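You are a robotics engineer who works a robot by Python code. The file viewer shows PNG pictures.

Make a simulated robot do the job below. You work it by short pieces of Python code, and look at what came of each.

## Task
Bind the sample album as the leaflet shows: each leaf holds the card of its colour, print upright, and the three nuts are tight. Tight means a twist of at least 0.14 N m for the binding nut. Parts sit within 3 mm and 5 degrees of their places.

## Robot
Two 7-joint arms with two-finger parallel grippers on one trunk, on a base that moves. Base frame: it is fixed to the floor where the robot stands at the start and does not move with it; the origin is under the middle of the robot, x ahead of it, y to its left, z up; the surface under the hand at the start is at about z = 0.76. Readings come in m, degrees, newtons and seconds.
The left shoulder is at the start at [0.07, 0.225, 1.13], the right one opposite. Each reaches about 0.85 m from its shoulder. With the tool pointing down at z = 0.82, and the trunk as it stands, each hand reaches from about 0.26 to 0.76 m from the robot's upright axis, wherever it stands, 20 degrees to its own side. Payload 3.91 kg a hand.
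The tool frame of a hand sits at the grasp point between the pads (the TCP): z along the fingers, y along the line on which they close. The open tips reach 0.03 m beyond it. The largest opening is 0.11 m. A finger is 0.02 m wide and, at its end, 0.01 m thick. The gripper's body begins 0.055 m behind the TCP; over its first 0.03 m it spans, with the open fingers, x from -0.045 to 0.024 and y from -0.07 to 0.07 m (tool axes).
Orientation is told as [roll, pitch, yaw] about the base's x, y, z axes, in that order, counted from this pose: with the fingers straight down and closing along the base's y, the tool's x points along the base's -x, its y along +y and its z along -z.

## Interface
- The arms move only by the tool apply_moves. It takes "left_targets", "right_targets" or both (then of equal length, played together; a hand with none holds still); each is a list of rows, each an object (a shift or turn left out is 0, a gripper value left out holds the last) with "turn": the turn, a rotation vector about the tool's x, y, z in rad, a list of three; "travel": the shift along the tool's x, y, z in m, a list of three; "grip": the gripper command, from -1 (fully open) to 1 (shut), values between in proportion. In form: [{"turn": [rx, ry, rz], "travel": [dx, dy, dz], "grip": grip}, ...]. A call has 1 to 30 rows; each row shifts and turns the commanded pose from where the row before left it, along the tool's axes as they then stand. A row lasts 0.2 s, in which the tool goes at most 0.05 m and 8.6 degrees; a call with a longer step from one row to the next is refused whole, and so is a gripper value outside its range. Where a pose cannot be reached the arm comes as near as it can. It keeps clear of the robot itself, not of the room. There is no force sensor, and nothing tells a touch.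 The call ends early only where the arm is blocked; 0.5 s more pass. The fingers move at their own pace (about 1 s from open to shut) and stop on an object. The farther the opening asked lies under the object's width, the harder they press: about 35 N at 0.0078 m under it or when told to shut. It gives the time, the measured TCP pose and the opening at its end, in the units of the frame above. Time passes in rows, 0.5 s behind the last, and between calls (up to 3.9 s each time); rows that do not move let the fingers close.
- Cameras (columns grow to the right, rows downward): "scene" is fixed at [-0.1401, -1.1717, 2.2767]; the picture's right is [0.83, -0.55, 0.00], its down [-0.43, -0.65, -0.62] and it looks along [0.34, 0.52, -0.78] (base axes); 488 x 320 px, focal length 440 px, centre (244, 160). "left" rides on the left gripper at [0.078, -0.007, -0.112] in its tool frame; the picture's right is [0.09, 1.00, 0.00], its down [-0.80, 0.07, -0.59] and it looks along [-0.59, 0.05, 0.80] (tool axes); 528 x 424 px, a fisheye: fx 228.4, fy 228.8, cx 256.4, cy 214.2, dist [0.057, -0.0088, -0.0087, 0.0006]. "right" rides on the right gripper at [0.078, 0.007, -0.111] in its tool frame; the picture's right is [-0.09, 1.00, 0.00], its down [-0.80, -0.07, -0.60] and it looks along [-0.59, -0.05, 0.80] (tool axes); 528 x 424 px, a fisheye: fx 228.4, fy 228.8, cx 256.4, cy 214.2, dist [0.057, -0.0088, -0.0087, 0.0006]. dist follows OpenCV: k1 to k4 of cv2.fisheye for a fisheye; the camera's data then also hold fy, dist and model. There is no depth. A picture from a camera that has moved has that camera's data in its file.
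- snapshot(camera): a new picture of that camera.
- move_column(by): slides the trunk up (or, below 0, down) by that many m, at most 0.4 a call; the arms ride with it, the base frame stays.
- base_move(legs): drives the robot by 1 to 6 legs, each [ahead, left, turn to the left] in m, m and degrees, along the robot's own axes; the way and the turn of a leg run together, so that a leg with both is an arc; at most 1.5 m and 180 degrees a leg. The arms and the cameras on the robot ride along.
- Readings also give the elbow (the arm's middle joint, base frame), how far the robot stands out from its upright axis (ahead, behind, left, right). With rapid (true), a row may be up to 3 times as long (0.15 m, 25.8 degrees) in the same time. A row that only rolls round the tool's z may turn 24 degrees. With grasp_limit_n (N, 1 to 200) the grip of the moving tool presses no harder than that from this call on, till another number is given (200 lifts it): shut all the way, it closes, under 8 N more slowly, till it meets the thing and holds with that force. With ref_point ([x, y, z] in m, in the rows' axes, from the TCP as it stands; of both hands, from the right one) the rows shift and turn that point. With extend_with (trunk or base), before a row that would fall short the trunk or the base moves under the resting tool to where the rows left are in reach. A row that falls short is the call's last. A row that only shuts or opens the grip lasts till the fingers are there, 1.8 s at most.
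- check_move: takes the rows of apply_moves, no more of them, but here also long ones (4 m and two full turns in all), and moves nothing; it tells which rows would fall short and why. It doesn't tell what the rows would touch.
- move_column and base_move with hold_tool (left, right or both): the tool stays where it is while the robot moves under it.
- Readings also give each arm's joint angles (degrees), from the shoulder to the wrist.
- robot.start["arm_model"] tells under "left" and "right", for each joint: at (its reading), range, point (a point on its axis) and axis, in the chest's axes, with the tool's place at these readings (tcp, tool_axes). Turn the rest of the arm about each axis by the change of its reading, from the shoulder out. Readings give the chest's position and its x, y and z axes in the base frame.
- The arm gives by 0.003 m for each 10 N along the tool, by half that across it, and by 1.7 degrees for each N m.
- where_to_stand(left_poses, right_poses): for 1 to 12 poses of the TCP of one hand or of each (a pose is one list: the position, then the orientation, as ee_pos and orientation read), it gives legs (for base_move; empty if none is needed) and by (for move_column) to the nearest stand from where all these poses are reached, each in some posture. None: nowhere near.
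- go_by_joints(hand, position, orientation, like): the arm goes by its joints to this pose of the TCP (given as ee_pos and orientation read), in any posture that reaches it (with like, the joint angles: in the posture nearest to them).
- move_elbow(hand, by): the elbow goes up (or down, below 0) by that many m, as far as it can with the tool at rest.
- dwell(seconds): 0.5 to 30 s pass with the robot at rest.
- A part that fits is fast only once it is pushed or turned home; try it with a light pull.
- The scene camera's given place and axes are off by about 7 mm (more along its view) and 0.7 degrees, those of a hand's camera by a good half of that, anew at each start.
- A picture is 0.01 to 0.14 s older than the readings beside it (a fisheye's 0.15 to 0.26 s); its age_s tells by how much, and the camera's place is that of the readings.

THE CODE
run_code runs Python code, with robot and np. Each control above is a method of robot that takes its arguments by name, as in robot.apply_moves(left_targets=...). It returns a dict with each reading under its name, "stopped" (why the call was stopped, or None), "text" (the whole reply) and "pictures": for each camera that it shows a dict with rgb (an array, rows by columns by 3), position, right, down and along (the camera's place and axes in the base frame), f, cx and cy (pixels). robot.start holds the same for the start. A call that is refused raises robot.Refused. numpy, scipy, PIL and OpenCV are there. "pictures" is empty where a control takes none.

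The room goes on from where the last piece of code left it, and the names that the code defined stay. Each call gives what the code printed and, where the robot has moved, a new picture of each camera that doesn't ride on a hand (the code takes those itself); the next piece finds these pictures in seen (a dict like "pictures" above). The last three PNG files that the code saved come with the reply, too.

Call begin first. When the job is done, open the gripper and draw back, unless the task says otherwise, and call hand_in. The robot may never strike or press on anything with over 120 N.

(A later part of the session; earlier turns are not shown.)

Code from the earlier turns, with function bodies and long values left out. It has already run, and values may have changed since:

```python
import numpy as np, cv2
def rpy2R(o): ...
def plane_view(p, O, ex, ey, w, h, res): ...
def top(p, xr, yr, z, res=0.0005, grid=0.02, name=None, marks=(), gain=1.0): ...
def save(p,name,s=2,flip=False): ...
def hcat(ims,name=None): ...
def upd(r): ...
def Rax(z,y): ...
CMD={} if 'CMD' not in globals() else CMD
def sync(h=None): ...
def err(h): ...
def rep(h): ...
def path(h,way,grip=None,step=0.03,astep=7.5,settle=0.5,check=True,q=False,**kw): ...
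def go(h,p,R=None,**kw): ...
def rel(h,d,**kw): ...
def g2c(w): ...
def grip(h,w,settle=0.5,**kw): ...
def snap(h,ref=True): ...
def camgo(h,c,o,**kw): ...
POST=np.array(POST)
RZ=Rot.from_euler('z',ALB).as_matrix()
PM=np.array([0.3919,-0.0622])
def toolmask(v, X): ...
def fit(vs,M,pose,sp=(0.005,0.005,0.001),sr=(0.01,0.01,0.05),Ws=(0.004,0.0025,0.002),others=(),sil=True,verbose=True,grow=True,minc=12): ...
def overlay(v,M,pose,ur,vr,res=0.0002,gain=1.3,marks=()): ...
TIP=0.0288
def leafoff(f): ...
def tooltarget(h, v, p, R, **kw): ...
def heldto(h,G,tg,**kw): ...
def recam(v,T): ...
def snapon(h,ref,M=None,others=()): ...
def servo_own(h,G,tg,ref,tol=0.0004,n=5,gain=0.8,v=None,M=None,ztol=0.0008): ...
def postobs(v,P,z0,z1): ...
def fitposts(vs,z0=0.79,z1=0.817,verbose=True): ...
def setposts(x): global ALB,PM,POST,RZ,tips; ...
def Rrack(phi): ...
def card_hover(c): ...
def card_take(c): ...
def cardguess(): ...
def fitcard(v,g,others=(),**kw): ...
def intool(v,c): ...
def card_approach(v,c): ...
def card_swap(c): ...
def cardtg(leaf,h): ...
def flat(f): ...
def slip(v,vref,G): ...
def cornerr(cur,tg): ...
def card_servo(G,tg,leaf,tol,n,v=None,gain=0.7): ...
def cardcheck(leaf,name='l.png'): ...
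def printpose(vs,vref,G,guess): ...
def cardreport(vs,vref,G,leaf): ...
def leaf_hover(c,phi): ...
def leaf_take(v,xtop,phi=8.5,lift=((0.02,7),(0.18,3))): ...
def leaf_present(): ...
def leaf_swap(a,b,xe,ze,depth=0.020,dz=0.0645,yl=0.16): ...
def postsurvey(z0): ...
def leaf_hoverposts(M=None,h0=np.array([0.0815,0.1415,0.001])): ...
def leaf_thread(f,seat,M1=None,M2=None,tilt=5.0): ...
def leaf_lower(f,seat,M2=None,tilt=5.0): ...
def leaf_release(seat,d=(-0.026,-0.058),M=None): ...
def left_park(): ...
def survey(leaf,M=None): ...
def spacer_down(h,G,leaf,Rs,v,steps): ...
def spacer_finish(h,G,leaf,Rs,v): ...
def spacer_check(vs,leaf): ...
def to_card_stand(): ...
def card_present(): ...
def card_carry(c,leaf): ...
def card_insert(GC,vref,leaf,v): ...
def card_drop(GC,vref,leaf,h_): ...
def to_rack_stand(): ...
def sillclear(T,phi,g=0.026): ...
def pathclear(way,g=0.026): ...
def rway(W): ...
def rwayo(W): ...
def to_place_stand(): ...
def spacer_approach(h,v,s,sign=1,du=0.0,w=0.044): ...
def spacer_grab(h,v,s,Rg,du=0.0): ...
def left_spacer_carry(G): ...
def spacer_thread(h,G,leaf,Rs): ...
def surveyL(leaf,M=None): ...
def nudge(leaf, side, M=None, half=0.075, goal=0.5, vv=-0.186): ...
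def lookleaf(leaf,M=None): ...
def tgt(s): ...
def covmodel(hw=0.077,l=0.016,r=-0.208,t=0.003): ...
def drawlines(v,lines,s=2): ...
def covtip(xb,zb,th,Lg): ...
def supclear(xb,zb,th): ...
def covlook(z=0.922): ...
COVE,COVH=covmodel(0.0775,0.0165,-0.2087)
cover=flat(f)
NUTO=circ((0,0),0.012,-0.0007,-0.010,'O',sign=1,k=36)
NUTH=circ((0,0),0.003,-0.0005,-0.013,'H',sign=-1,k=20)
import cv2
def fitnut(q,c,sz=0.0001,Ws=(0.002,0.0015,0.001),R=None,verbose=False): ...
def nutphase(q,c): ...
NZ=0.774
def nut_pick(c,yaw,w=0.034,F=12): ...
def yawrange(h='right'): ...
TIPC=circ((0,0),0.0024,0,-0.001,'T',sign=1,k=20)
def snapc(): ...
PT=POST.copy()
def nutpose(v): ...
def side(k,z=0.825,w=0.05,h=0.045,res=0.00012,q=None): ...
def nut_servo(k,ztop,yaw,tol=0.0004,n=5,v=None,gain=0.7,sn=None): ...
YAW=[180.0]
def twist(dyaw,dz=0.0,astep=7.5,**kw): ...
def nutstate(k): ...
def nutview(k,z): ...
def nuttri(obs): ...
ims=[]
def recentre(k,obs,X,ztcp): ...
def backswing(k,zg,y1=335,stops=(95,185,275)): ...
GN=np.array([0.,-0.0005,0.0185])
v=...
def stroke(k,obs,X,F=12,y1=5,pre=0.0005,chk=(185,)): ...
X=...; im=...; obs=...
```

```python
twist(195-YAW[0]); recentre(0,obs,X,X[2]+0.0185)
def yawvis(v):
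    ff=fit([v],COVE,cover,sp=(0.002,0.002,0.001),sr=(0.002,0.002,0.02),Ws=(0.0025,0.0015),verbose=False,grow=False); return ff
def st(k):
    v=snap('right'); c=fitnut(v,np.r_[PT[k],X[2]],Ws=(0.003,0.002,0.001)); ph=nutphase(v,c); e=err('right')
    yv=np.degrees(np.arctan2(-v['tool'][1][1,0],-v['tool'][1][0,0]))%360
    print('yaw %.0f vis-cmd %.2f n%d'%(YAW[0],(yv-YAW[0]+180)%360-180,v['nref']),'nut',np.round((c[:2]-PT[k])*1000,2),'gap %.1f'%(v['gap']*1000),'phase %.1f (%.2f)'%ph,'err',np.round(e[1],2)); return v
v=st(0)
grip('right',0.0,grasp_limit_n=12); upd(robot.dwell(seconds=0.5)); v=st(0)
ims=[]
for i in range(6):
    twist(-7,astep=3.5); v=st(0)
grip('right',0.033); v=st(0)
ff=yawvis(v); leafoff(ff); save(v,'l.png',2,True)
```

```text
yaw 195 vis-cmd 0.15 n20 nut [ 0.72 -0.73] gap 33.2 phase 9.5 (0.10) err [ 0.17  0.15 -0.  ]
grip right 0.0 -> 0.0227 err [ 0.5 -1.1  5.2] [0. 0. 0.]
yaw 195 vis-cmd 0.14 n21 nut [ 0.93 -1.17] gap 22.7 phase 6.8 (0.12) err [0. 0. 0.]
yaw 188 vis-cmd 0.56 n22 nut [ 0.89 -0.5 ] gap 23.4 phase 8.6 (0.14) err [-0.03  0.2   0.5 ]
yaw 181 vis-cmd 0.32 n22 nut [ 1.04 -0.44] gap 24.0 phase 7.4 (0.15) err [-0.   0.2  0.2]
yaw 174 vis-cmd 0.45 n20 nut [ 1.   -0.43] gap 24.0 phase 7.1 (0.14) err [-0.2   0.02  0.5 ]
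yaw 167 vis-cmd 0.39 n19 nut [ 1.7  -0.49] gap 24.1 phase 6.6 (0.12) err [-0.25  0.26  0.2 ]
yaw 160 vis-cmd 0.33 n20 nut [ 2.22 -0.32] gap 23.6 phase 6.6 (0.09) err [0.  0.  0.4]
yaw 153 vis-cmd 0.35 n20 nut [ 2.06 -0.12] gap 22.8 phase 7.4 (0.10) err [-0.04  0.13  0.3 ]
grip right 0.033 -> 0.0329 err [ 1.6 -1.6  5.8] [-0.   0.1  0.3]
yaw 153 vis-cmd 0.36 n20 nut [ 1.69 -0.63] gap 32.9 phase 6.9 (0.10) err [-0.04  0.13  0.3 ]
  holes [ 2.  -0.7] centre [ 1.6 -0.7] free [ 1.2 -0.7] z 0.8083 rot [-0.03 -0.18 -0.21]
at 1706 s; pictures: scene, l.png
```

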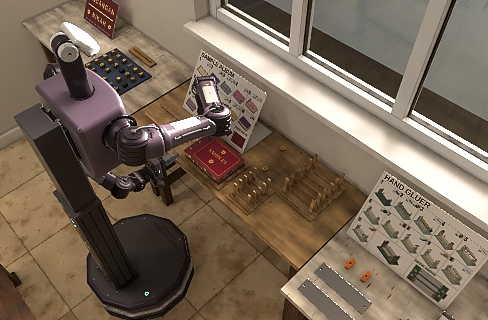

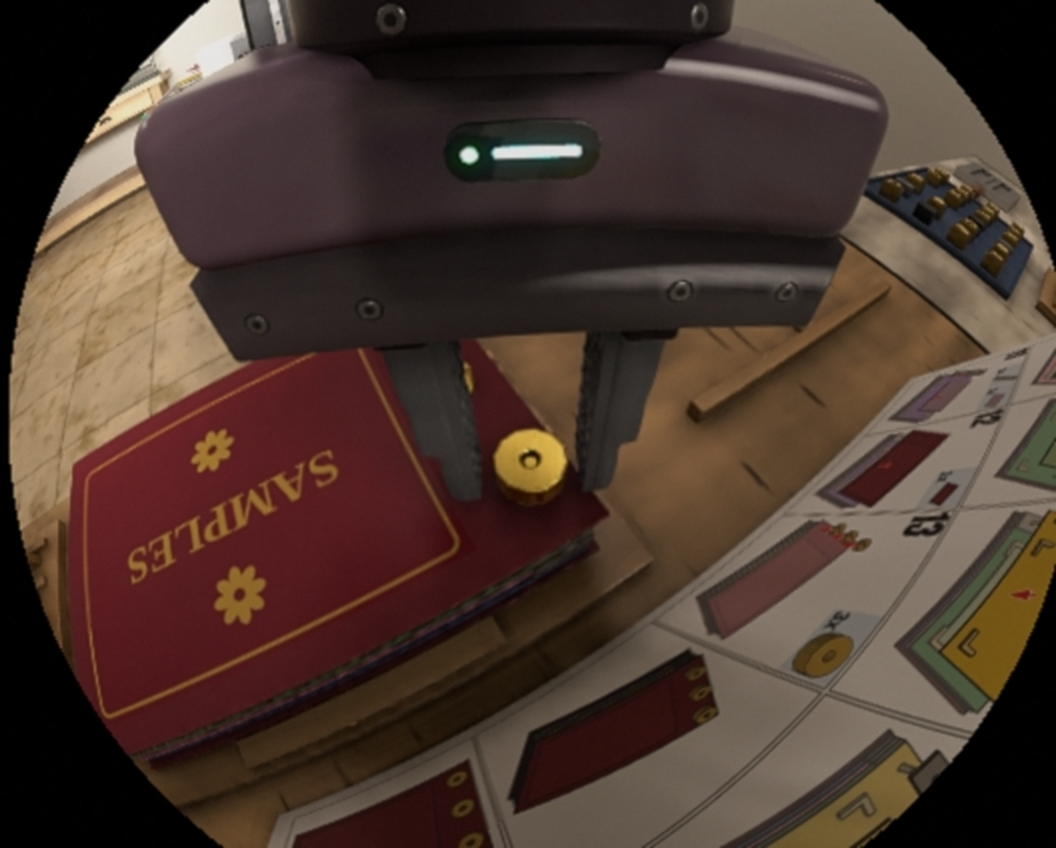

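```python
def relyaw(v0,v1):
    # rotation of the hand about z between two pictures, from the static scene (cover plane), in degrees
    O=np.r_[cover[0][:2]+[0,-0.09],cover[0][2]]
    A=plane_view(v0,O,[0,-1,0],[-1,0,0],0.24,0.17,0.0004); q=dict(v0); q['rgb']=v1['rgb']; B=plane_view(q,O,[0,-1,0],[-1,0,0],0.24,0.17,0.0004)
    g=lambda I:cv2.GaussianBlur(I[...,1].astype('float32'),(0,0),1.5)
    uu,ww=np.meshgrid(np.arange(A.shape[1]),np.arange(A.shape[0])); Xs=O+(uu[...,None]-A.shape[1]/2)*0.0004*np.array([0,-1,0])+(ww[...,None]-A.shape[0]/2)*0.0004*np.array([-1,0,0])
    m=toolmask(v0,Xs.reshape(-1,3)).reshape(uu.shape)&(np.abs(Xs[...,0]-cover[0][0])<0.073)&(Xs[...,1]<cover[0][1]-0.025)&(Xs[...,1]>cover[0][1]-0.204)&(A.sum(-1)>25)
    m&=np.hypot(Xs[...,0]-v0['tool'][0][0],Xs[...,1]-v0['tool'][0][1])>0.045
    m=cv2.erode(m.astype('uint8'),np.ones((15,15),'uint8'))
    cc,Wm=cv2.findTransformECC(g(A),g(B),np.eye(2,3,dtype='float32'),cv2.MOTION_EUCLIDEAN,(3,100,1e-6),m,1)
    return np.degrees(np.arctan2(Wm[1,0],Wm[0,0])),cc
def torquetest(k,yaw,F,d=-5):
    twist(yaw-YAW[0]); grip('right',0.0,grasp_limit_n=F); upd(robot.dwell(seconds=0.5)); v0=st(k)
    twist(d,astep=2.5); v1=st(k); grip('right',0.033); upd(robot.dwell(seconds=0.5)); v2=st(k)
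    print('spring-back deg',relyaw(v1,v2)); return v0,v1,v2
tt=torquetest(0,150,12,-5)
tt=torquetest(0,195,12,-5)
tt=torquetest(0,195,12,-9)
```

```text
grip right 0.0 -> 0.0228 err [ 1.  -1.8  5.7] [ 0.2 -0.3  0.3]
yaw 150 vis-cmd 0.30 n19 nut [ 2.14 -0.07] gap 22.8 phase 7.5 (0.08) err [ 0.16 -0.32  0.3 ]
yaw 145 vis-cmd 0.39 n21 nut [ 2.06 -0.11] gap 23.1 phase 7.6 (0.10) err [-0.08  0.06  0.4 ]
grip right 0.033 -> 0.0332 err [ 2.  -1.   5.7] [-0.1  0.1  0.4]
yaw 145 vis-cmd 0.40 n20 nut [ 1.74 -0.64] gap 33.2 phase 7.8 (0.12) err [-0.08  0.06  0.4 ]
spring-back deg (np.float32(0.048470397), 0.9966195757453314)
grip right 0.0 -> 0.0229 err [ 1.9 -2.1  5.7] [0.  0.3 0.1]
yaw 195 vis-cmd 0.09 n21 nut [ 1.87 -0.75] gap 22.9 phase 7.0 (0.11) err [0.02 0.32 0.1 ]
yaw 190 vis-cmd 0.40 n21 nut [ 1.92 -0.67] gap 23.1 phase 8.7 (0.09) err [0.16 0.23 0.4 ]
grip right 0.033 -> 0.0331 err [ 1.5 -2.1  5.3] [0.1 0.3 0.4]
yaw 190 vis-cmd 0.40 n21 nut [ 1.77 -0.63] gap 33.1 phase 9.0 (0.11) err [0.14 0.33 0.4 ]
spring-back deg (np.float32(0.008607098), 0.996116905981908)
grip right 0.0 -> 0.0226 err [ 1.9 -1.7  5.1] [ 0.  -0.1  0.2]
yaw 195 vis-cmd 0.25 n20 nut [ 1.9  -0.81] gap 22.6 phase 7.4 (0.10) err [ 0.03 -0.1   0.2 ]
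yaw 186 vis-cmd 0.67 n22 nut [ 1.99 -0.78] gap 23.5 phase 8.6 (0.16) err [0.08 0.21 0.6 ]
grip right 0.033 -> 0.0324 err [ 1.7 -1.4  4.1] [-0.3 -0.   0.1]
yaw 186 vis-cmd 0.18 n20 nut [ 1.88 -0.77] gap 32.4 phase 8.0 (0.12) err [-0.3  -0.03  0.1 ]
spring-back deg (np.float32(-0.6467541), 0.9924687126739685)
at 1727 s; pictures: scene
```

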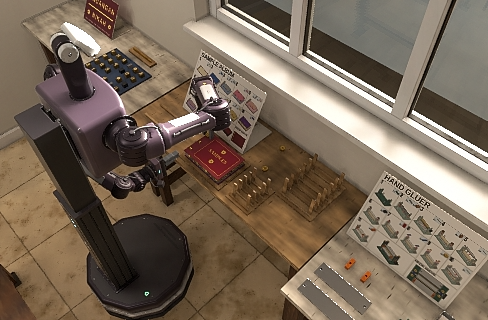

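```python
twist(195-YAW[0]); grip('right',0.0,grasp_limit_n=18); upd(robot.dwell(seconds=0.5)); v0=st(0)
for i in range(3):
    twist(-4,astep=2); v1=st(0)
grip('right',0.033); upd(robot.dwell(seconds=0.5)); v2=st(0); print(relyaw(v1,v2))
ff=yawvis(v2); leafoff(ff); side(0).save('r.png')
```

```text
grip right 0.0 -> 0.0228 err [ 1.  -1.3  5. ] [-0.1  0.2  0.1]
yaw 195 vis-cmd 0.14 n21 nut [ 2.02 -0.6 ] gap 22.8 phase 6.2 (0.09) err [-0.15  0.17  0.1 ]
yaw 191 vis-cmd 0.61 n19 nut [ 1.87 -0.4 ] gap 22.8 phase 5.6 (0.10) err [-0.08 -0.12  0.6 ]
yaw 187 vis-cmd 0.73 n21 nut [ 1.86 -0.08] gap 22.8 phase 1.8 (0.10) err [-0.1  -0.01  0.7 ]
yaw 183 vis-cmd 0.80 n22 nut [ 2.06 -0.06] gap 22.8 phase 28.3 (0.08) err [-0.09 -0.11  0.8 ]
grip right 0.033 -> 0.0325 err [ 0.7 -0.9  5.5] [-0.   0.1  0.3]
yaw 183 vis-cmd 0.29 n21 nut [ 1.97 -0.42] gap 32.5 phase 28.8 (0.08) err [-0.01  0.1   0.4 ]
(np.float32(-0.44562835), 0.9921871166330753)
  holes [2.5 0.1] centre [1.8 0.1] free [1.  0.1] z 0.8084 rot [-0.02  0.07 -0.42]
at 1736 s; pictures: scene, r.png
```

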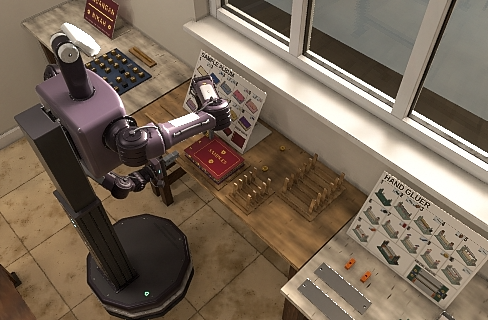

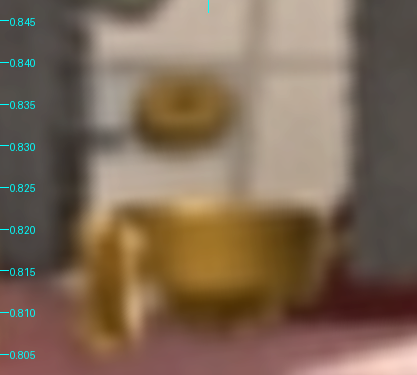

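```python
rel('right',[0,0,0.045],step=0.01,q=True); sync('right'); grip('right',0.11)
def covsurvey():
    global cover
    vs=[]
    for c,o in [([0.39,-0.215,0.99],[0,0,90]),([0.47,-0.16,0.99],[0,0,140]),([0.31,-0.165,0.99],[0,0,50])]:
        camgo('right',c,o,q=True); vs.append(snap('right')); print(vs[-1]['nref'],end=' ')
    ff=fit(vs,COVE,cover,sp=(0.004,0.004,0.002),sr=(0.003,0.003,0.02),Ws=(0.004,0.0025,0.0015),verbose=False,grow=False); leafoff(ff); cover=flat(ff); return vs
go('right',[0.42,-0.08,0.89],[0,0,130],q=True)
PM0=PM.copy(); RZ_0=RZ.copy()
vs=covsurvey()
for k in (1,2):
    o=[postobs(q,POST[k]+[0.0015,0],0.811,0.819) for q in vs]; o=[x for x in o if x]
    d=np.linalg.lstsq(np.array([x[0] for x in o]),np.array([x[1] for x in o]),rcond=None)[0]; print(k,len(o),np.round((d+[0.0015,0])*1000,2)); PT[k]=POST[k]+[0.0015,0]+d
top(vs[0],(0.28,0.51),(-0.31,0.0),0.772,0.0003,0.02,'r.png',gain=1.3)
hcat([overlay(q,TIPC,(np.r_[PT[k],0.821],np.eye(3)),(-0.012,0.012),(-0.012,0.012),res=0.00008,gain=1.3) for k in (1,2) for q in vs],'l.png')
```

```text
grip right 0.11 -> 0.1098 err [ 0.1  0.4 -0.3] [-0.   0.1 -0.1]
11 27 5   holes [ 2.  -0.5] centre [ 1.3 -0.5] free [ 0.6 -0.5] z 0.8085 rot [ 0.1  -0.09 -0.39]
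1 3 [ 2.29 -0.66]
2 3 [ 2.05 -0.41]
at 1749 s; pictures: scene, r.png, l.png
```

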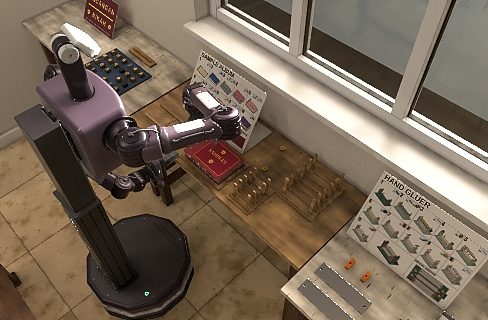

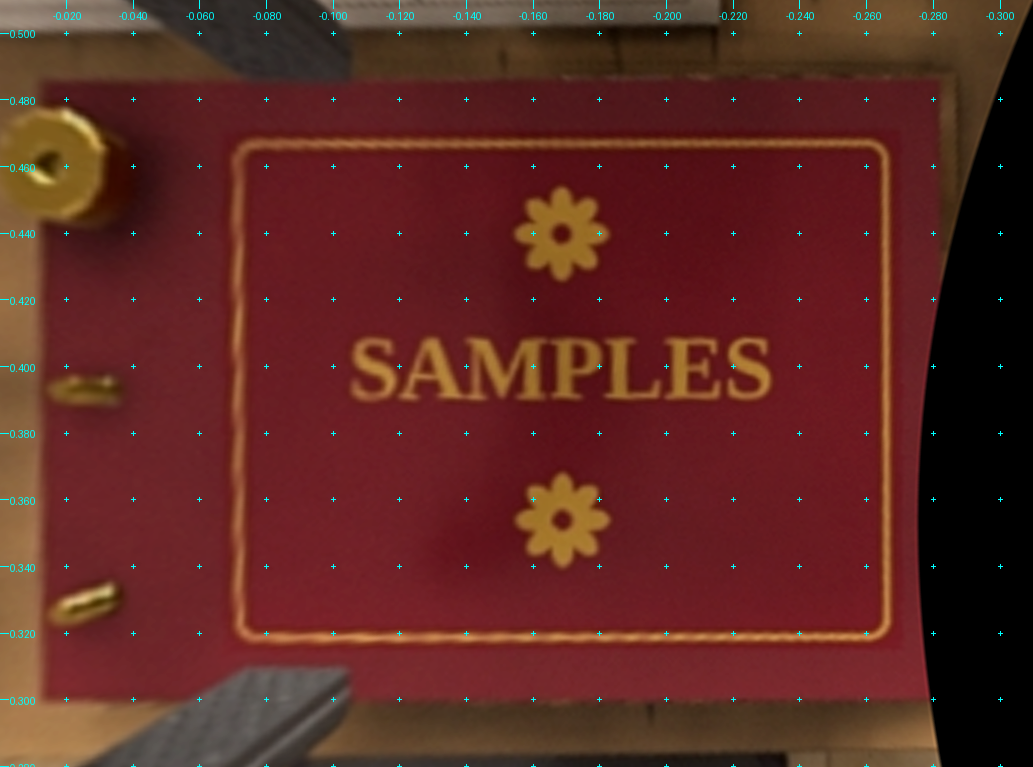

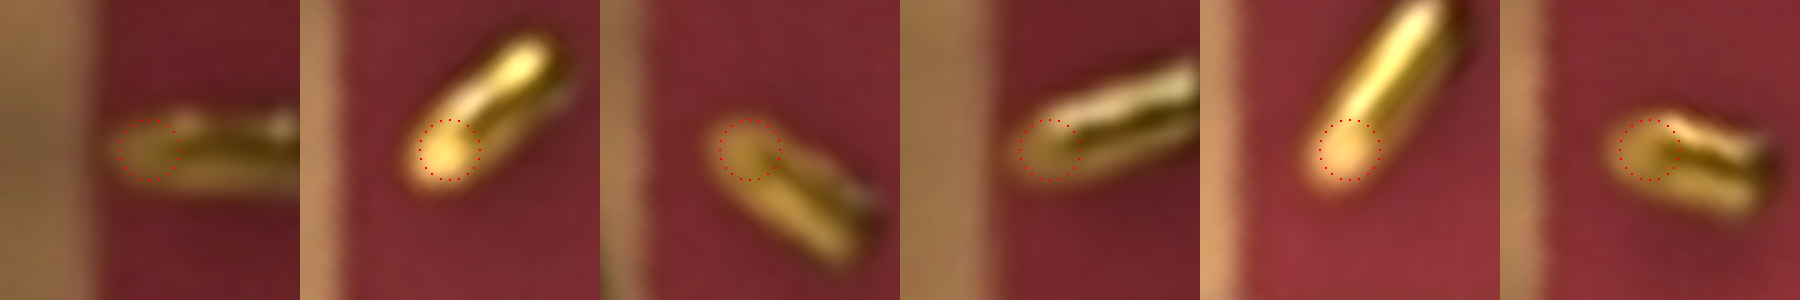

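```python
path('right',[([0.40,-0.22,0.93],[0,0,90]),([0.50,-0.335,0.90],[0,0,135]),([0.517,-0.344,0.84],[0,0,150])],grip=g2c(0.036))
v=snap('right'); c=fitnut(v,[0.517,-0.344,NZ],Ws=(0.005,0.003,0.002,0.001)); print(c,nutphase(v,c),v['nref'])
save(v,'l.png',2,True); overlay(v,NUTO+NUTH,(c,np.eye(3)),(-0.03,0.03),(-0.03,0.03),res=0.0001,gain=1.3).save('r.png')
```

```text
R [ 0.517 -0.344  0.84 ] err [ 2.  -0.1  1.1] deg [ 0.2 -0.   0.1] q [  93   37 -125   68  -59   14  -26] gap 0.0357
[ 0.5176 -0.3438  0.774 ] (np.float64(18.88736660481912), np.float64(0.1477962266603372)) 0
at 1754 s; pictures: scene, l.png, r.png
```

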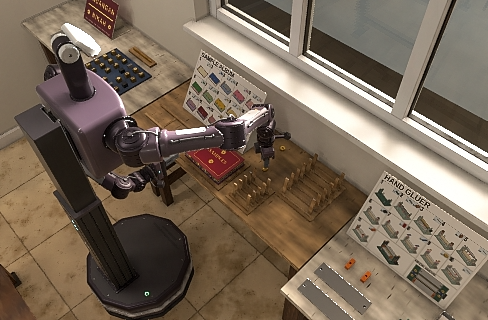

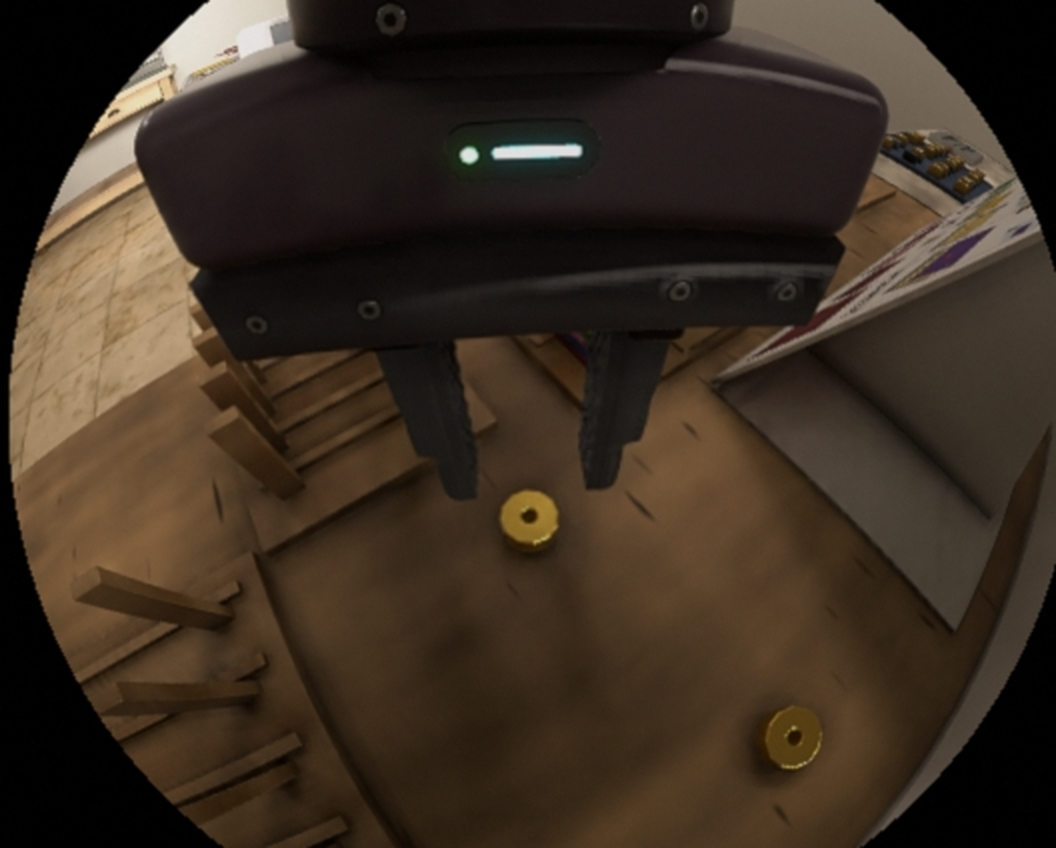

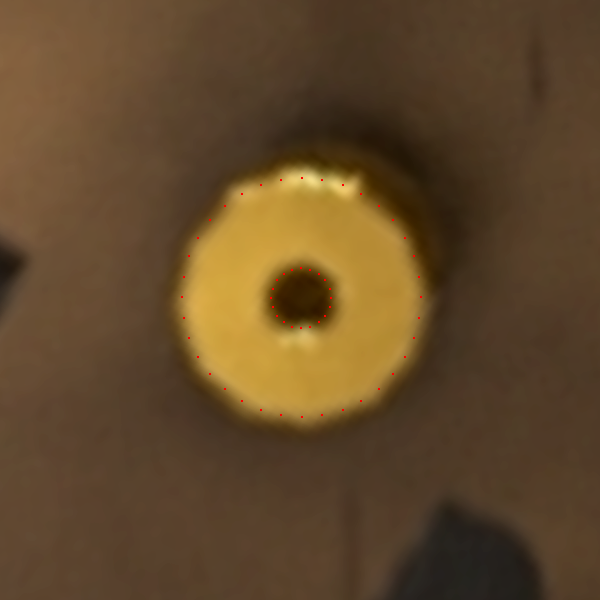

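```python
NZ=0.7752
def nut_pick(c,yaw,w=0.034,F=12):
    R=rpy2R([0,0,yaw]); v=snap('right'); c=fitnut(v,np.r_[c[:2],NZ],Ws=(0.004,0.002,0.001))
    for dz in (0.016,0.003,0.0):
        for k in range(3):
            tooltarget('right',v,np.r_[c[:2],NZ+0.018+dz],R,grip=g2c(w),step=0.008,q=True)
            v=snap('right'); c=fitnut(v,c); d=v['tool'][1].T@(c-v['tool'][0])*1000; print('nut in tool',np.round(d,2))
            if dz>0.005 or (abs(d[0])<0.7 and abs(d[1]+0.4)<1.0): break
    grip('right',0.0,grasp_limit_n=F); upd(robot.dwell(seconds=0.5))
    v=snap('right'); c=fitnut(v,c); G=v['tool'][1].T@(c-v['tool'][0]); print('held',np.round(G*1000,2),'gap',v['gap'])
    rel('right',[0,0,0.03],step=0.006,q=True)
    v2=snap('right'); c2=fitnut(v2,v2['tool'][0]+v2['tool'][1]@G); G2=v2['tool'][1].T@(c2-v2['tool'][0]); print('lifted',np.round(G2*1000,2),'gap',v2['gap'])
    assert 0.021<v2['gap']<0.026
    hcat([overlay(q,NUTO+NUTH,(cc,np.eye(3)),(-0.03,0.03),(-0.03,0.03),res=0.0001,gain=1.2) for q,cc in((v,c),(v2,c2))],'t.png')
    return G2
def nut_hover(k):
    global GN
    path('right',[([0.50,-0.335,0.89],[0,0,170]),([0.42,-0.27,0.90],[0,0,170]),(np.r_[PT[k][0],-0.12,0.89],[0,0,180]),(np.r_[PT[k],0.875],[0,0,180])]); YAW[0]=180.
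    v=snap('right'); c=fitnut(v,nutpose(v)); GN=v['tool'][1].T@(c-v['tool'][0]); print(np.round(GN*1000,2))
    v=nut_servo(k,0.8377,180,v=v); side(k).save('r.png'); save(v,'l.png',2,True); return v
GN=nut_pick(c,176.4)
v=nut_hover(1)
```

```text
nut in tool [ 0.99 -0.99 35.38]
nut in tool [-0.22  0.9  20.05]
nut in tool [ 0.41 -0.09 20.49]
nut in tool [-0.39  0.3  19.89]
grip right 0.0 -> 0.0239 err [-0.4  1.8  2. ] [ 0.1 -0.3 -0.1]
held [ 0.12 -0.52 18.66] gap 0.0239
lifted [ 0.11 -0.51 18.66] gap 0.0239
R [ 0.3929 -0.0626  0.875 ] err [0.2 0.4 1.7] deg [-0.1  0.1 -0.1] q [  93   16 -113   95  -68    1  -11] gap 0.0239
[ 0.06 -0.67 18.66]
 n 13 off [-0.73 -1.59  1.02] tilt [-0.03 -0.08] err [-1.1 -1.1  1.8]
 n 14 off [-0.13 -0.57 -0.18] tilt [ 0.01 -0.07] err [-0.6 -2.5  1.8]
 n 14 off [ 0.27 -0.25  0.11] tilt [ 0.01 -0.07] err [-0.4 -2.6  1.8]
at 1773 s; pictures: scene, t.png, r.png, l.png
```

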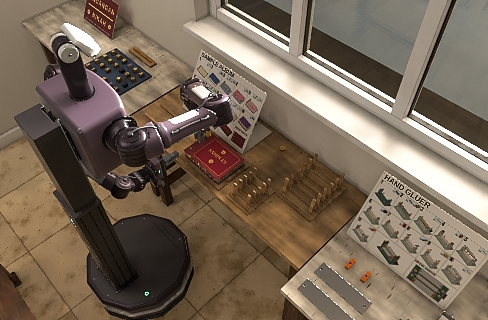

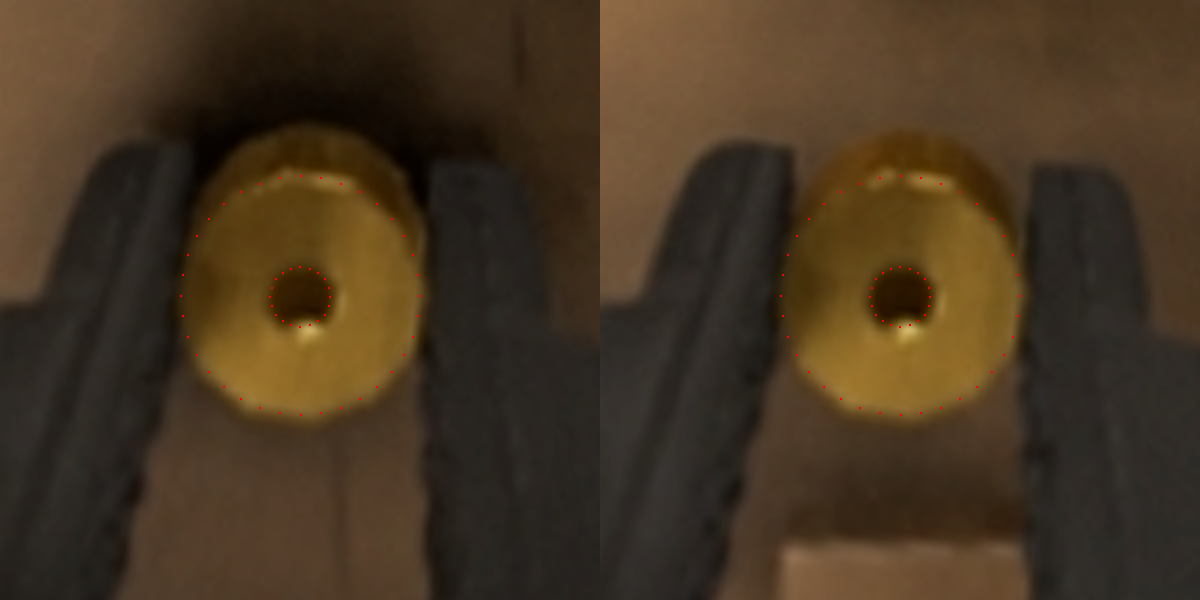

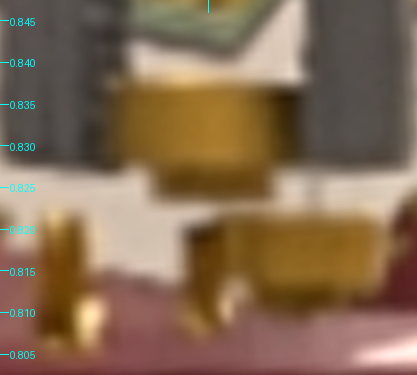

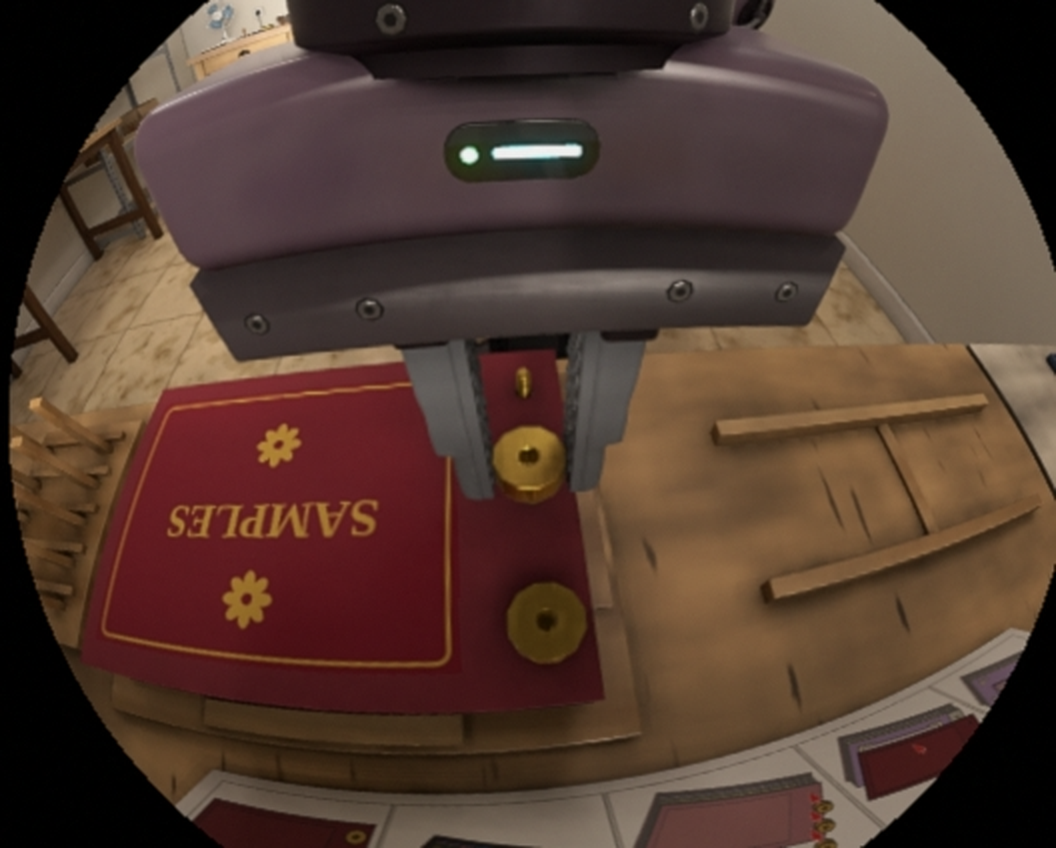

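```python
def nut_slide(k,v):
    ims=[]
    for z in (0.8355,0.8335,0.8315,0.8295,0.8278,0.8262):
        v=nut_servo(k,z,180,v=v,n=1,gain=0.5); c=fitnut(v,nutpose(v)); print('   z %.4f cmd %.4f in tool'%(nutpose(v)[2],CMD['right'][0][2]),np.round(v['tool'][1].T@(c-v['tool'][0])*1000,2))
        if z in(0.8335,0.8295,0.8262): ims.append(side(k))
        if nutpose(v)[2]-z>0.0013: ims.append(side(k)); break
    hcat(ims,'r.png'); return v
PT[1]+=[0,0.0003]
v=nut_slide(1,v)
```

```text
n 12 off [0.02 1.18 0.29] tilt [-0.01 -0.12] err [-1.3  0.1  2.9]
   z 0.8358 cmd 0.8516 in tool [ 0.09 -0.74 18.65]
 n 14 off [-0.39  0.08 -0.4 ] tilt [-0.03 -0.09] err [0.1 0.2 1. ]
   z 0.8331 cmd 0.8494 in tool [ 0.09 -0.74 18.65]
 n 13 off [-0.25  0.42  0.  ] tilt [-0.02 -0.1 ] err [-0.7  0.1  1.6]
   z 0.8315 cmd 0.8478 in tool [ 0.1  -0.75 18.65]
 n 14 off [ 0.19  0.47 -0.09] tilt [-0.09 -0.06] err [0.  0.6 2.3]
   z 0.8294 cmd 0.8458 in tool [ 0.23 -0.5  18.65]
 n 14 off [-0.37  0.09 -0.3 ] tilt [-0.08 -0.11] err [-1.3 -0.4  2.3]
   z 0.8275 cmd 0.8441 in tool [ 0.14 -0.54 18.65]
 n 13 off [-0.43  0.14  1.41] tilt [-0.13 -0.13] err [-1.4 -0.4  3.5]
   z 0.8276 cmd 0.8428 in tool [ 0.15 -0.57 18.65]
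at 1779 s; pictures: scene, r.png
```

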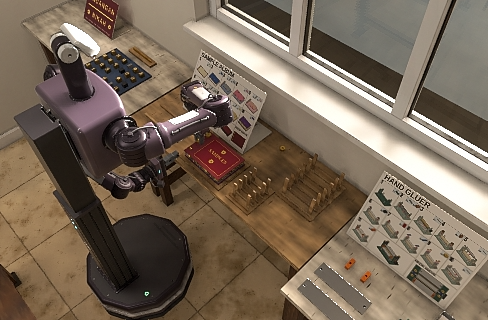

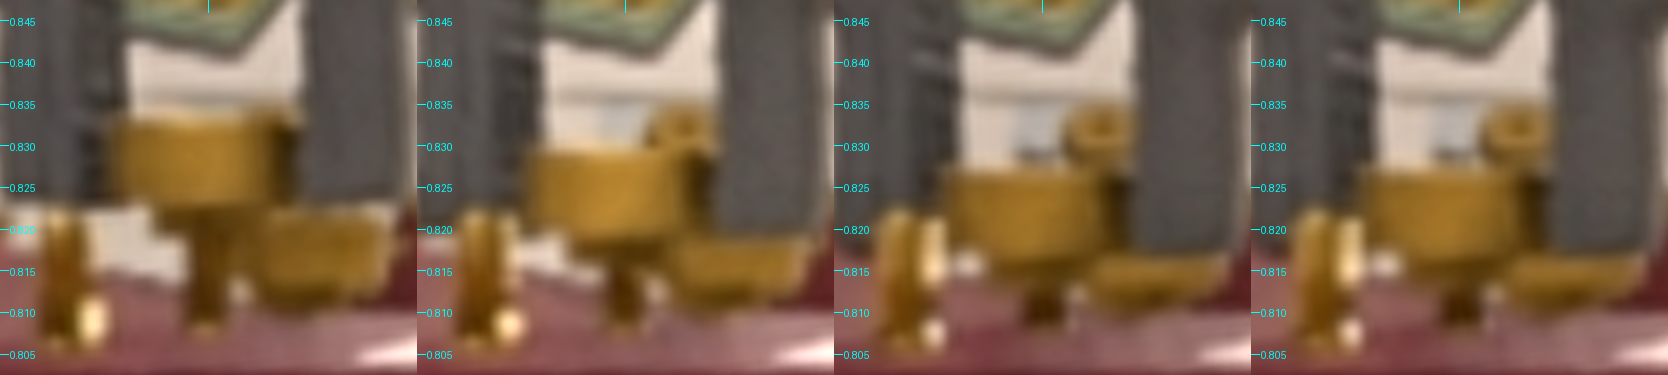

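```python
def nut_run(k,n=3):
    global obs,X
    for d in (-85,-90):
        twist(d,astep=6); nutstate(k)
    obs,X,im=backswing(k,0.8272,y1=320,stops=(185,))
    for i in range(n):
        zg=stroke(k,obs,X)
        z0=X[2]; obs,X,im=backswing(k,zg,y1=320,stops=(185,))
        if z0-X[2]<0.0002: print('no advance?'); break
    im.save('r.png'); save(obs[-1][0],'l.png',2,True)
nut_run(1)
```

```text
yaw 95 n10 nut off [0.   0.05] z 0.8268 in tool [-1.07 -0.56 18.65] gap 0.0225 phase-yaw 9.0 (0.11) err [-0.9 -1.   2.5] [-0.11  0.09 -0.  ]
yaw 5 n5 nut off [0.22 0.2 ] z 0.8268 in tool [-1.23 -0.37 18.64] gap 0.0229 phase-yaw 8.4 (0.17) err [-1.9  0.4  1.1] [-0.02  0.2   0.1 ]
grip right 0.033 -> 0.0328 err [0.1 0.4 3.4] [-0.   0.3  0.1]
nut at [ 0.15 -0.02] top 0.8272 phase 13.1
grip right 0.0 -> 0.0226 err [-0.3  0.3  1.3] [-0.1 -0.1 -0.1]
yaw 185 n11 nut off [-0.96  0.21] z 0.8259 in tool [-0.39 -0.5  18.65] gap 0.0226 phase-yaw -7.9 (0.12) err [-0.6  0.3  1.8] [-0.01  0.1  -0.2 ]
yaw 5 n5 nut off [0.4  0.16] z 0.8259 in tool [-0.66 -0.3  18.65] gap 0.0226 phase-yaw -6.1 (0.07) err [-1.1  0.4  1.6] [ 0.01 -0.1  -0.1 ]
grip right 0.033 -> 0.0327 err [-0.   0.7  2.8] [ 0.1  0.  -0.1]
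nut at [-0.28 -0.03] top 0.8264 phase 27.9
grip right 0.0 -> 0.0228 err [ 0.1 -0.6  3.4] [-0.1 -0.   0.1]
yaw 185 n12 nut off [-0.85  0.56] z 0.8253 in tool [-0.6  -0.84 18.65] gap 0.0228 phase-yaw 5.6 (0.08) err [ 0.3 -1.2  3.3] [-0.07 -0.31 -0.3 ]
yaw 5 n5 nut off [-0.29  0.43] z 0.8254 in tool [-0.61 -0.3  18.65] gap 0.0228 phase-yaw 7.6 (0.11) err [-1.3  0.1  3. ] [-0.02  0.2   0.1 ]
grip right 0.033 -> 0.0326 err [-1.4  0.2  3.2] [-0.   0.3  0.1]
nut at [-0.44  0.58] top 0.8256 phase 12.8
grip right 0.0 -> 0.0228 err [-0.2 -0.2  3.7] [-0.1  0.2  0. ]
yaw 185 n11 nut off [-0.61  0.61] z 0.8246 in tool [ 0.45 -0.44 18.65] gap 0.0228 phase-yaw -8.3 (0.09) err [-0.4 -0.4  4. ] [ 0.09  0.11 -0.2 ]
yaw 5 n5 nut off [-0.09  0.72] z 0.8249 in tool [ 0.33 -0.25 18.65] gap 0.0226 phase-yaw -6.6 (0.11) err [0.5 0.1 4.2] [-0.13  0.29  0.2 ]
grip right 0.033 -> 0.0326 err [-0.7  0.6  4.1] [-0.1  0.3  0.2]
nut at [-0.25  0.59] top 0.8250 phase 27.8
at 1881 s; pictures: scene, r.png, l.png
```

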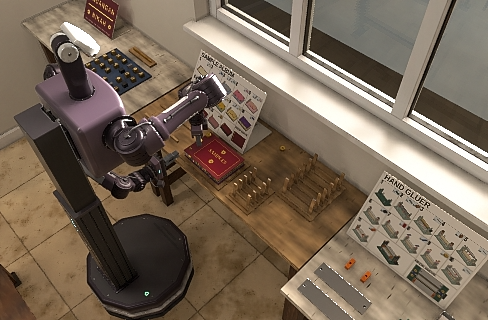

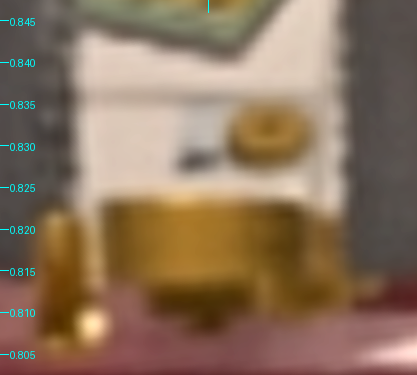

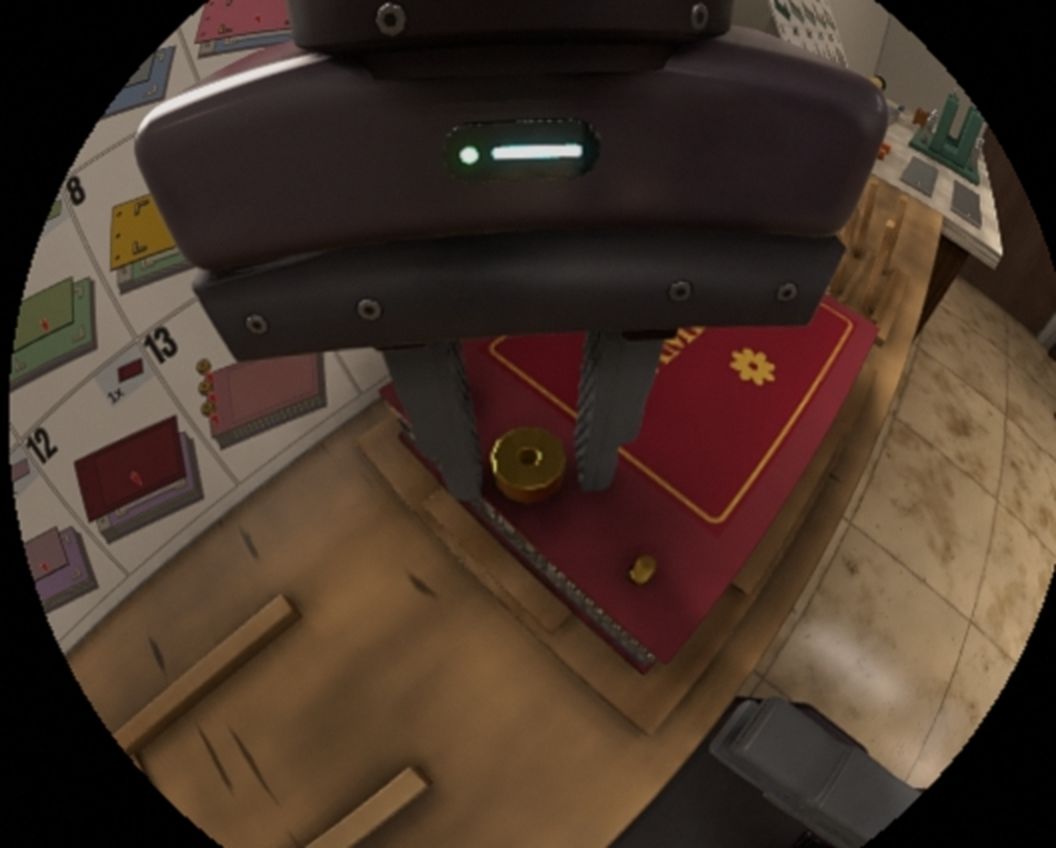

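```python
def seatstroke(k,obs,X,F=12,first=0):
    recentre(k,obs,X,X[2]+0.0185)
    grip('right',0.0,grasp_limit_n=F); upd(robot.dwell(seconds=0.5)); rel('right',[0,0,-0.0004],q=True,check=False)
    if first: twist(-first,-first/360*0.001)
    while YAW[0]>6:
        d=max(-20,5-YAW[0]); twist(d,d/360*0.001,astep=5); v,c=nutstate(k)
        if v['gap']>0.02335: print('slipping'); return True
    return False
done=seatstroke(1,obs,X,first=195)
if not done:
    obs,X,im=backswing(1,X[2]-0.0009,y1=320,stops=(185,))
    done=seatstroke(1,obs,X)
print(done,YAW)
v=snap('right'); save(v,'l.png',2,True); side(1).save('r.png')
```

```text
grip right 0.0 -> 0.0229 err [-2.   0.2  4.1] [-0.1 -0.  -0. ]
yaw 105 n14 nut off [-0.5  -0.52] z 0.8247 in tool [-0.03 -0.58 18.66] gap 0.0229 phase-yaw 8.9 (0.09) err [-0.6 -0.8  4.6] [-0.1  -0.03 -0.2 ]
yaw 85 n6 nut off [-0.3  -0.09] z 0.8248 in tool [-0.13 -0.37 18.65] gap 0.0228 phase-yaw 7.0 (0.08) err [-0.1 -0.6  4.7] [-0.18  0.22  0.2 ]
yaw 65 n8 nut off [-0.51 -0.03] z 0.8247 in tool [-0.1  -0.44 18.65] gap 0.0227 phase-yaw 8.1 (0.05) err [-0.2 -0.5  4.8] [0.04 0.31 0.2 ]
yaw 45 n5 nut off [-0.69  0.25] z 0.8244 in tool [ 0.07 -0.23 18.65] gap 0.0224 phase-yaw 11.3 (0.06) err [-0.3 -0.3  4.8] [-0.28  0.28 -0.  ]
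yaw 25 n0 nut off [-0.   -0.43] z 0.8244 in tool [ 0.08 -0.34 18.65] gap 0.0227 phase-yaw 5.5 (0.09) err [-0.5 -0.5  4.8] [-0.04  0.31  0.1 ]
yaw 5 n5 nut off [-0.16  0.99] z 0.8245 in tool [ 0.35 -0.32 18.65] gap 0.0228 phase-yaw 8.2 (0.10) err [-0.3 -0.3  4.8] [-0.33  0.27  0.1 ]
grip right 0.033 -> 0.0328 err [-0.1  1.3  5.7] [0.2 0.  0.1]
nut at [-0.12  0.58] top 0.8239 phase 13.4
grip right 0.0 -> 0.0228 err [-0.9 -0.3  5.3] [-0.1  0.2  0.2]
yaw 300 n10 nut off [-0.3   0.36] z 0.8236 in tool [ 0.04 -0.35 18.65] gap 0.0238 phase-yaw 5.9 (0.16) err [-0.9 -0.4  5.5] [0.17 0.1  0.3 ]
slipping
True [300.0]
at 1921 s; pictures: scene, l.png, r.png
```

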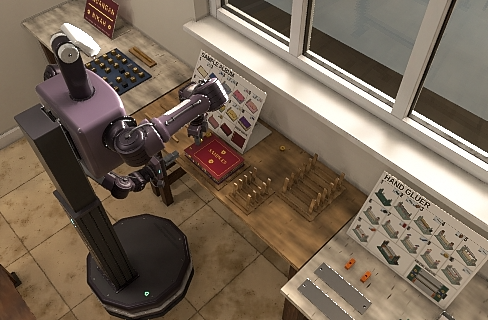

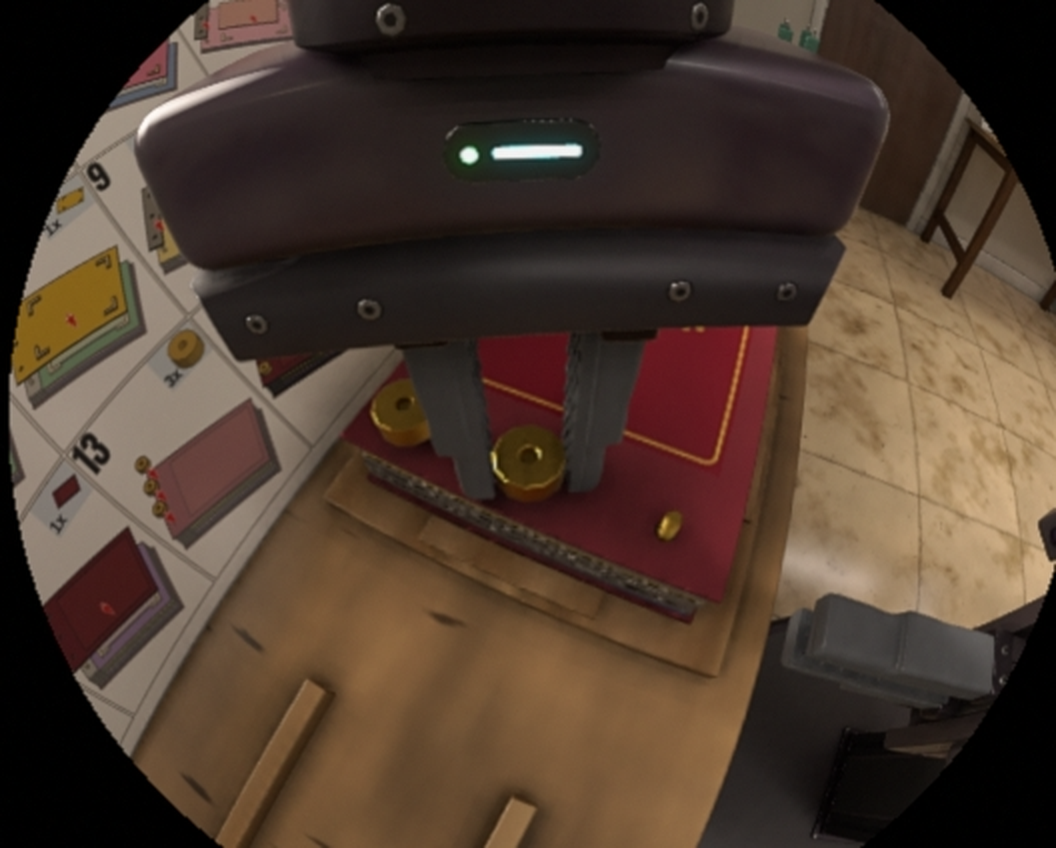

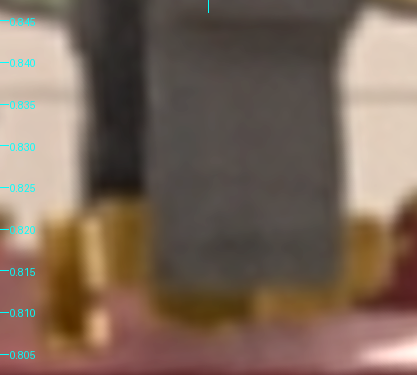

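```python
def visyaw(v): return (np.degrees(np.arctan2(-v['tool'][1][1,0],-v['tool'][1][0,0]))-YAW[0]+180)%360-180
def torque(k,yaw,F=18,n=5,lim=0.6):
    grip('right',0.033); twist(yaw-YAW[0]); v=st(k); c=fitnut(v,np.r_[PT[k],X[2]],Ws=(0.003,0.002,0.001))
    d=c-v['tool'][0]-v['tool'][1]@np.array([0,-0.0005,0.0185]); rel('right',d,step=0.003,q=True,check=False)
    grip('right',0.0,grasp_limit_n=F); upd(robot.dwell(seconds=0.5)); v0=st(k)
    for i in range(n):
        twist(-4,astep=2); v1=st(k)
        if (i>=2 and visyaw(v1)-visyaw(v0)>lim) or v1['gap']>0.0235: break
    grip('right',0.033); upd(robot.dwell(seconds=0.5)); v2=st(k); print('lag %.2f'%(visyaw(v1)-visyaw(v0)),'spring-back %.2f'%(visyaw(v1)-visyaw(v2)))
    try: print(relyaw(v1,v2))
    except Exception as e: print('ecc failed')
    return v2
v=torque(1,178)
```

```text
grip right 0.033 -> 0.0326 err [-1.5 -1.1  7.3] [0.  0.  0.1]
yaw 178 vis-cmd 0.01 n14 nut [-0.39  0.26] gap 32.6 phase 5.6 (0.18) err [0.11 0.2  0.1 ]
grip right 0.0 -> 0.0227 err [-0.4 -1.   5.1] [-0.2  0.  -0.1]
yaw 178 vis-cmd 0.04 n14 nut [-0.3   0.89] gap 22.7 phase 4.8 (0.10) err [-0.2   0.01 -0.1 ]
yaw 174 vis-cmd 0.46 n14 nut [-0.25  0.91] gap 22.7 phase 2.6 (0.13) err [-0.09  0.11  0.4 ]
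yaw 170 vis-cmd 0.52 n13 nut [-0.23  0.79] gap 22.7 phase 29.5 (0.12) err [-0.03 -0.2   0.6 ]
yaw 166 vis-cmd 0.59 n14 nut [0.02 0.95] gap 22.7 phase 25.9 (0.13) err [0.  0.  0.5]
yaw 162 vis-cmd 0.68 n14 nut [0.1  0.92] gap 22.7 phase 24.4 (0.13) err [ 0.1  -0.03  0.7 ]
yaw 158 vis-cmd 0.34 n16 nut [0.18 0.76] gap 23.5 phase 24.0 (0.12) err [0.11 0.28 0.3 ]
grip right 0.033 -> 0.0334 err [ 0.  -0.6  5.1] [-0.3 -0.1 -0. ]
yaw 158 vis-cmd 0.00 n16 nut [-0.21  0.34] gap 33.4 phase 23.8 (0.16) err [-0.26 -0.11 -0.  ]
lag -19.69 spring-back 0.34
(np.float32(-0.44554108), 0.995268643721599)
at 1937 s; pictures: scene
```

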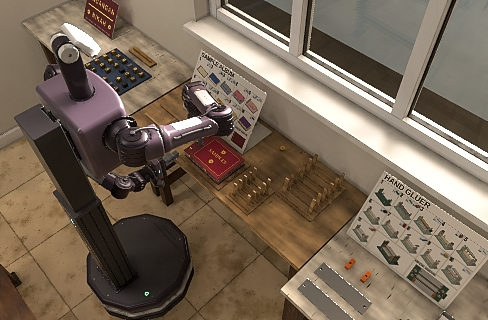

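```python
rel('right',[0,0,0.045],step=0.01,q=True); sync('right')
t=np.radians(30); Rt=Rax([np.sin(t),0,-np.cos(t)],[0,-1,0])
c=np.array([0.659,-0.317,NZ])
def tgt3(c): return np.r_[c[0]+0.003,c[1],0.768]-Rt[:,2]*TIP
path('right',[([0.40,-0.20,0.90],[0,0,170]),([0.47,-0.32,0.90],[0,0,180]),(tgt3(c)-Rt[:,2]*0.06,Rt)],grip=g2c(0.036))
v=snap('right'); c=fitnut(v,c,Ws=(0.006,0.003,0.002,0.001)); print(c,nutphase(v,c),v['nref'],v['tool'][0]-CMD['right'][0])
save(v,'l.png',2,True); overlay(v,NUTO+NUTH,(c,np.eye(3)),(-0.03,0.03),(-0.03,0.03),res=0.0001,gain=1.3).save('r.png')
```

```text
R [ 0.6176 -0.317   0.8449] err [ 1.3 -3.  -0.9] deg [0.2 0.3 0.2] q [  87   40 -120   70  -34   -9  -57] gap 0.0365
[ 0.6554 -0.3178  0.7752] (np.float64(7.1211928429323885), np.float64(0.100633000388639)) 0 [ 0.0003 -0.0029 -0.0007]
at 1944 s; pictures: scene, l.png, r.png
```

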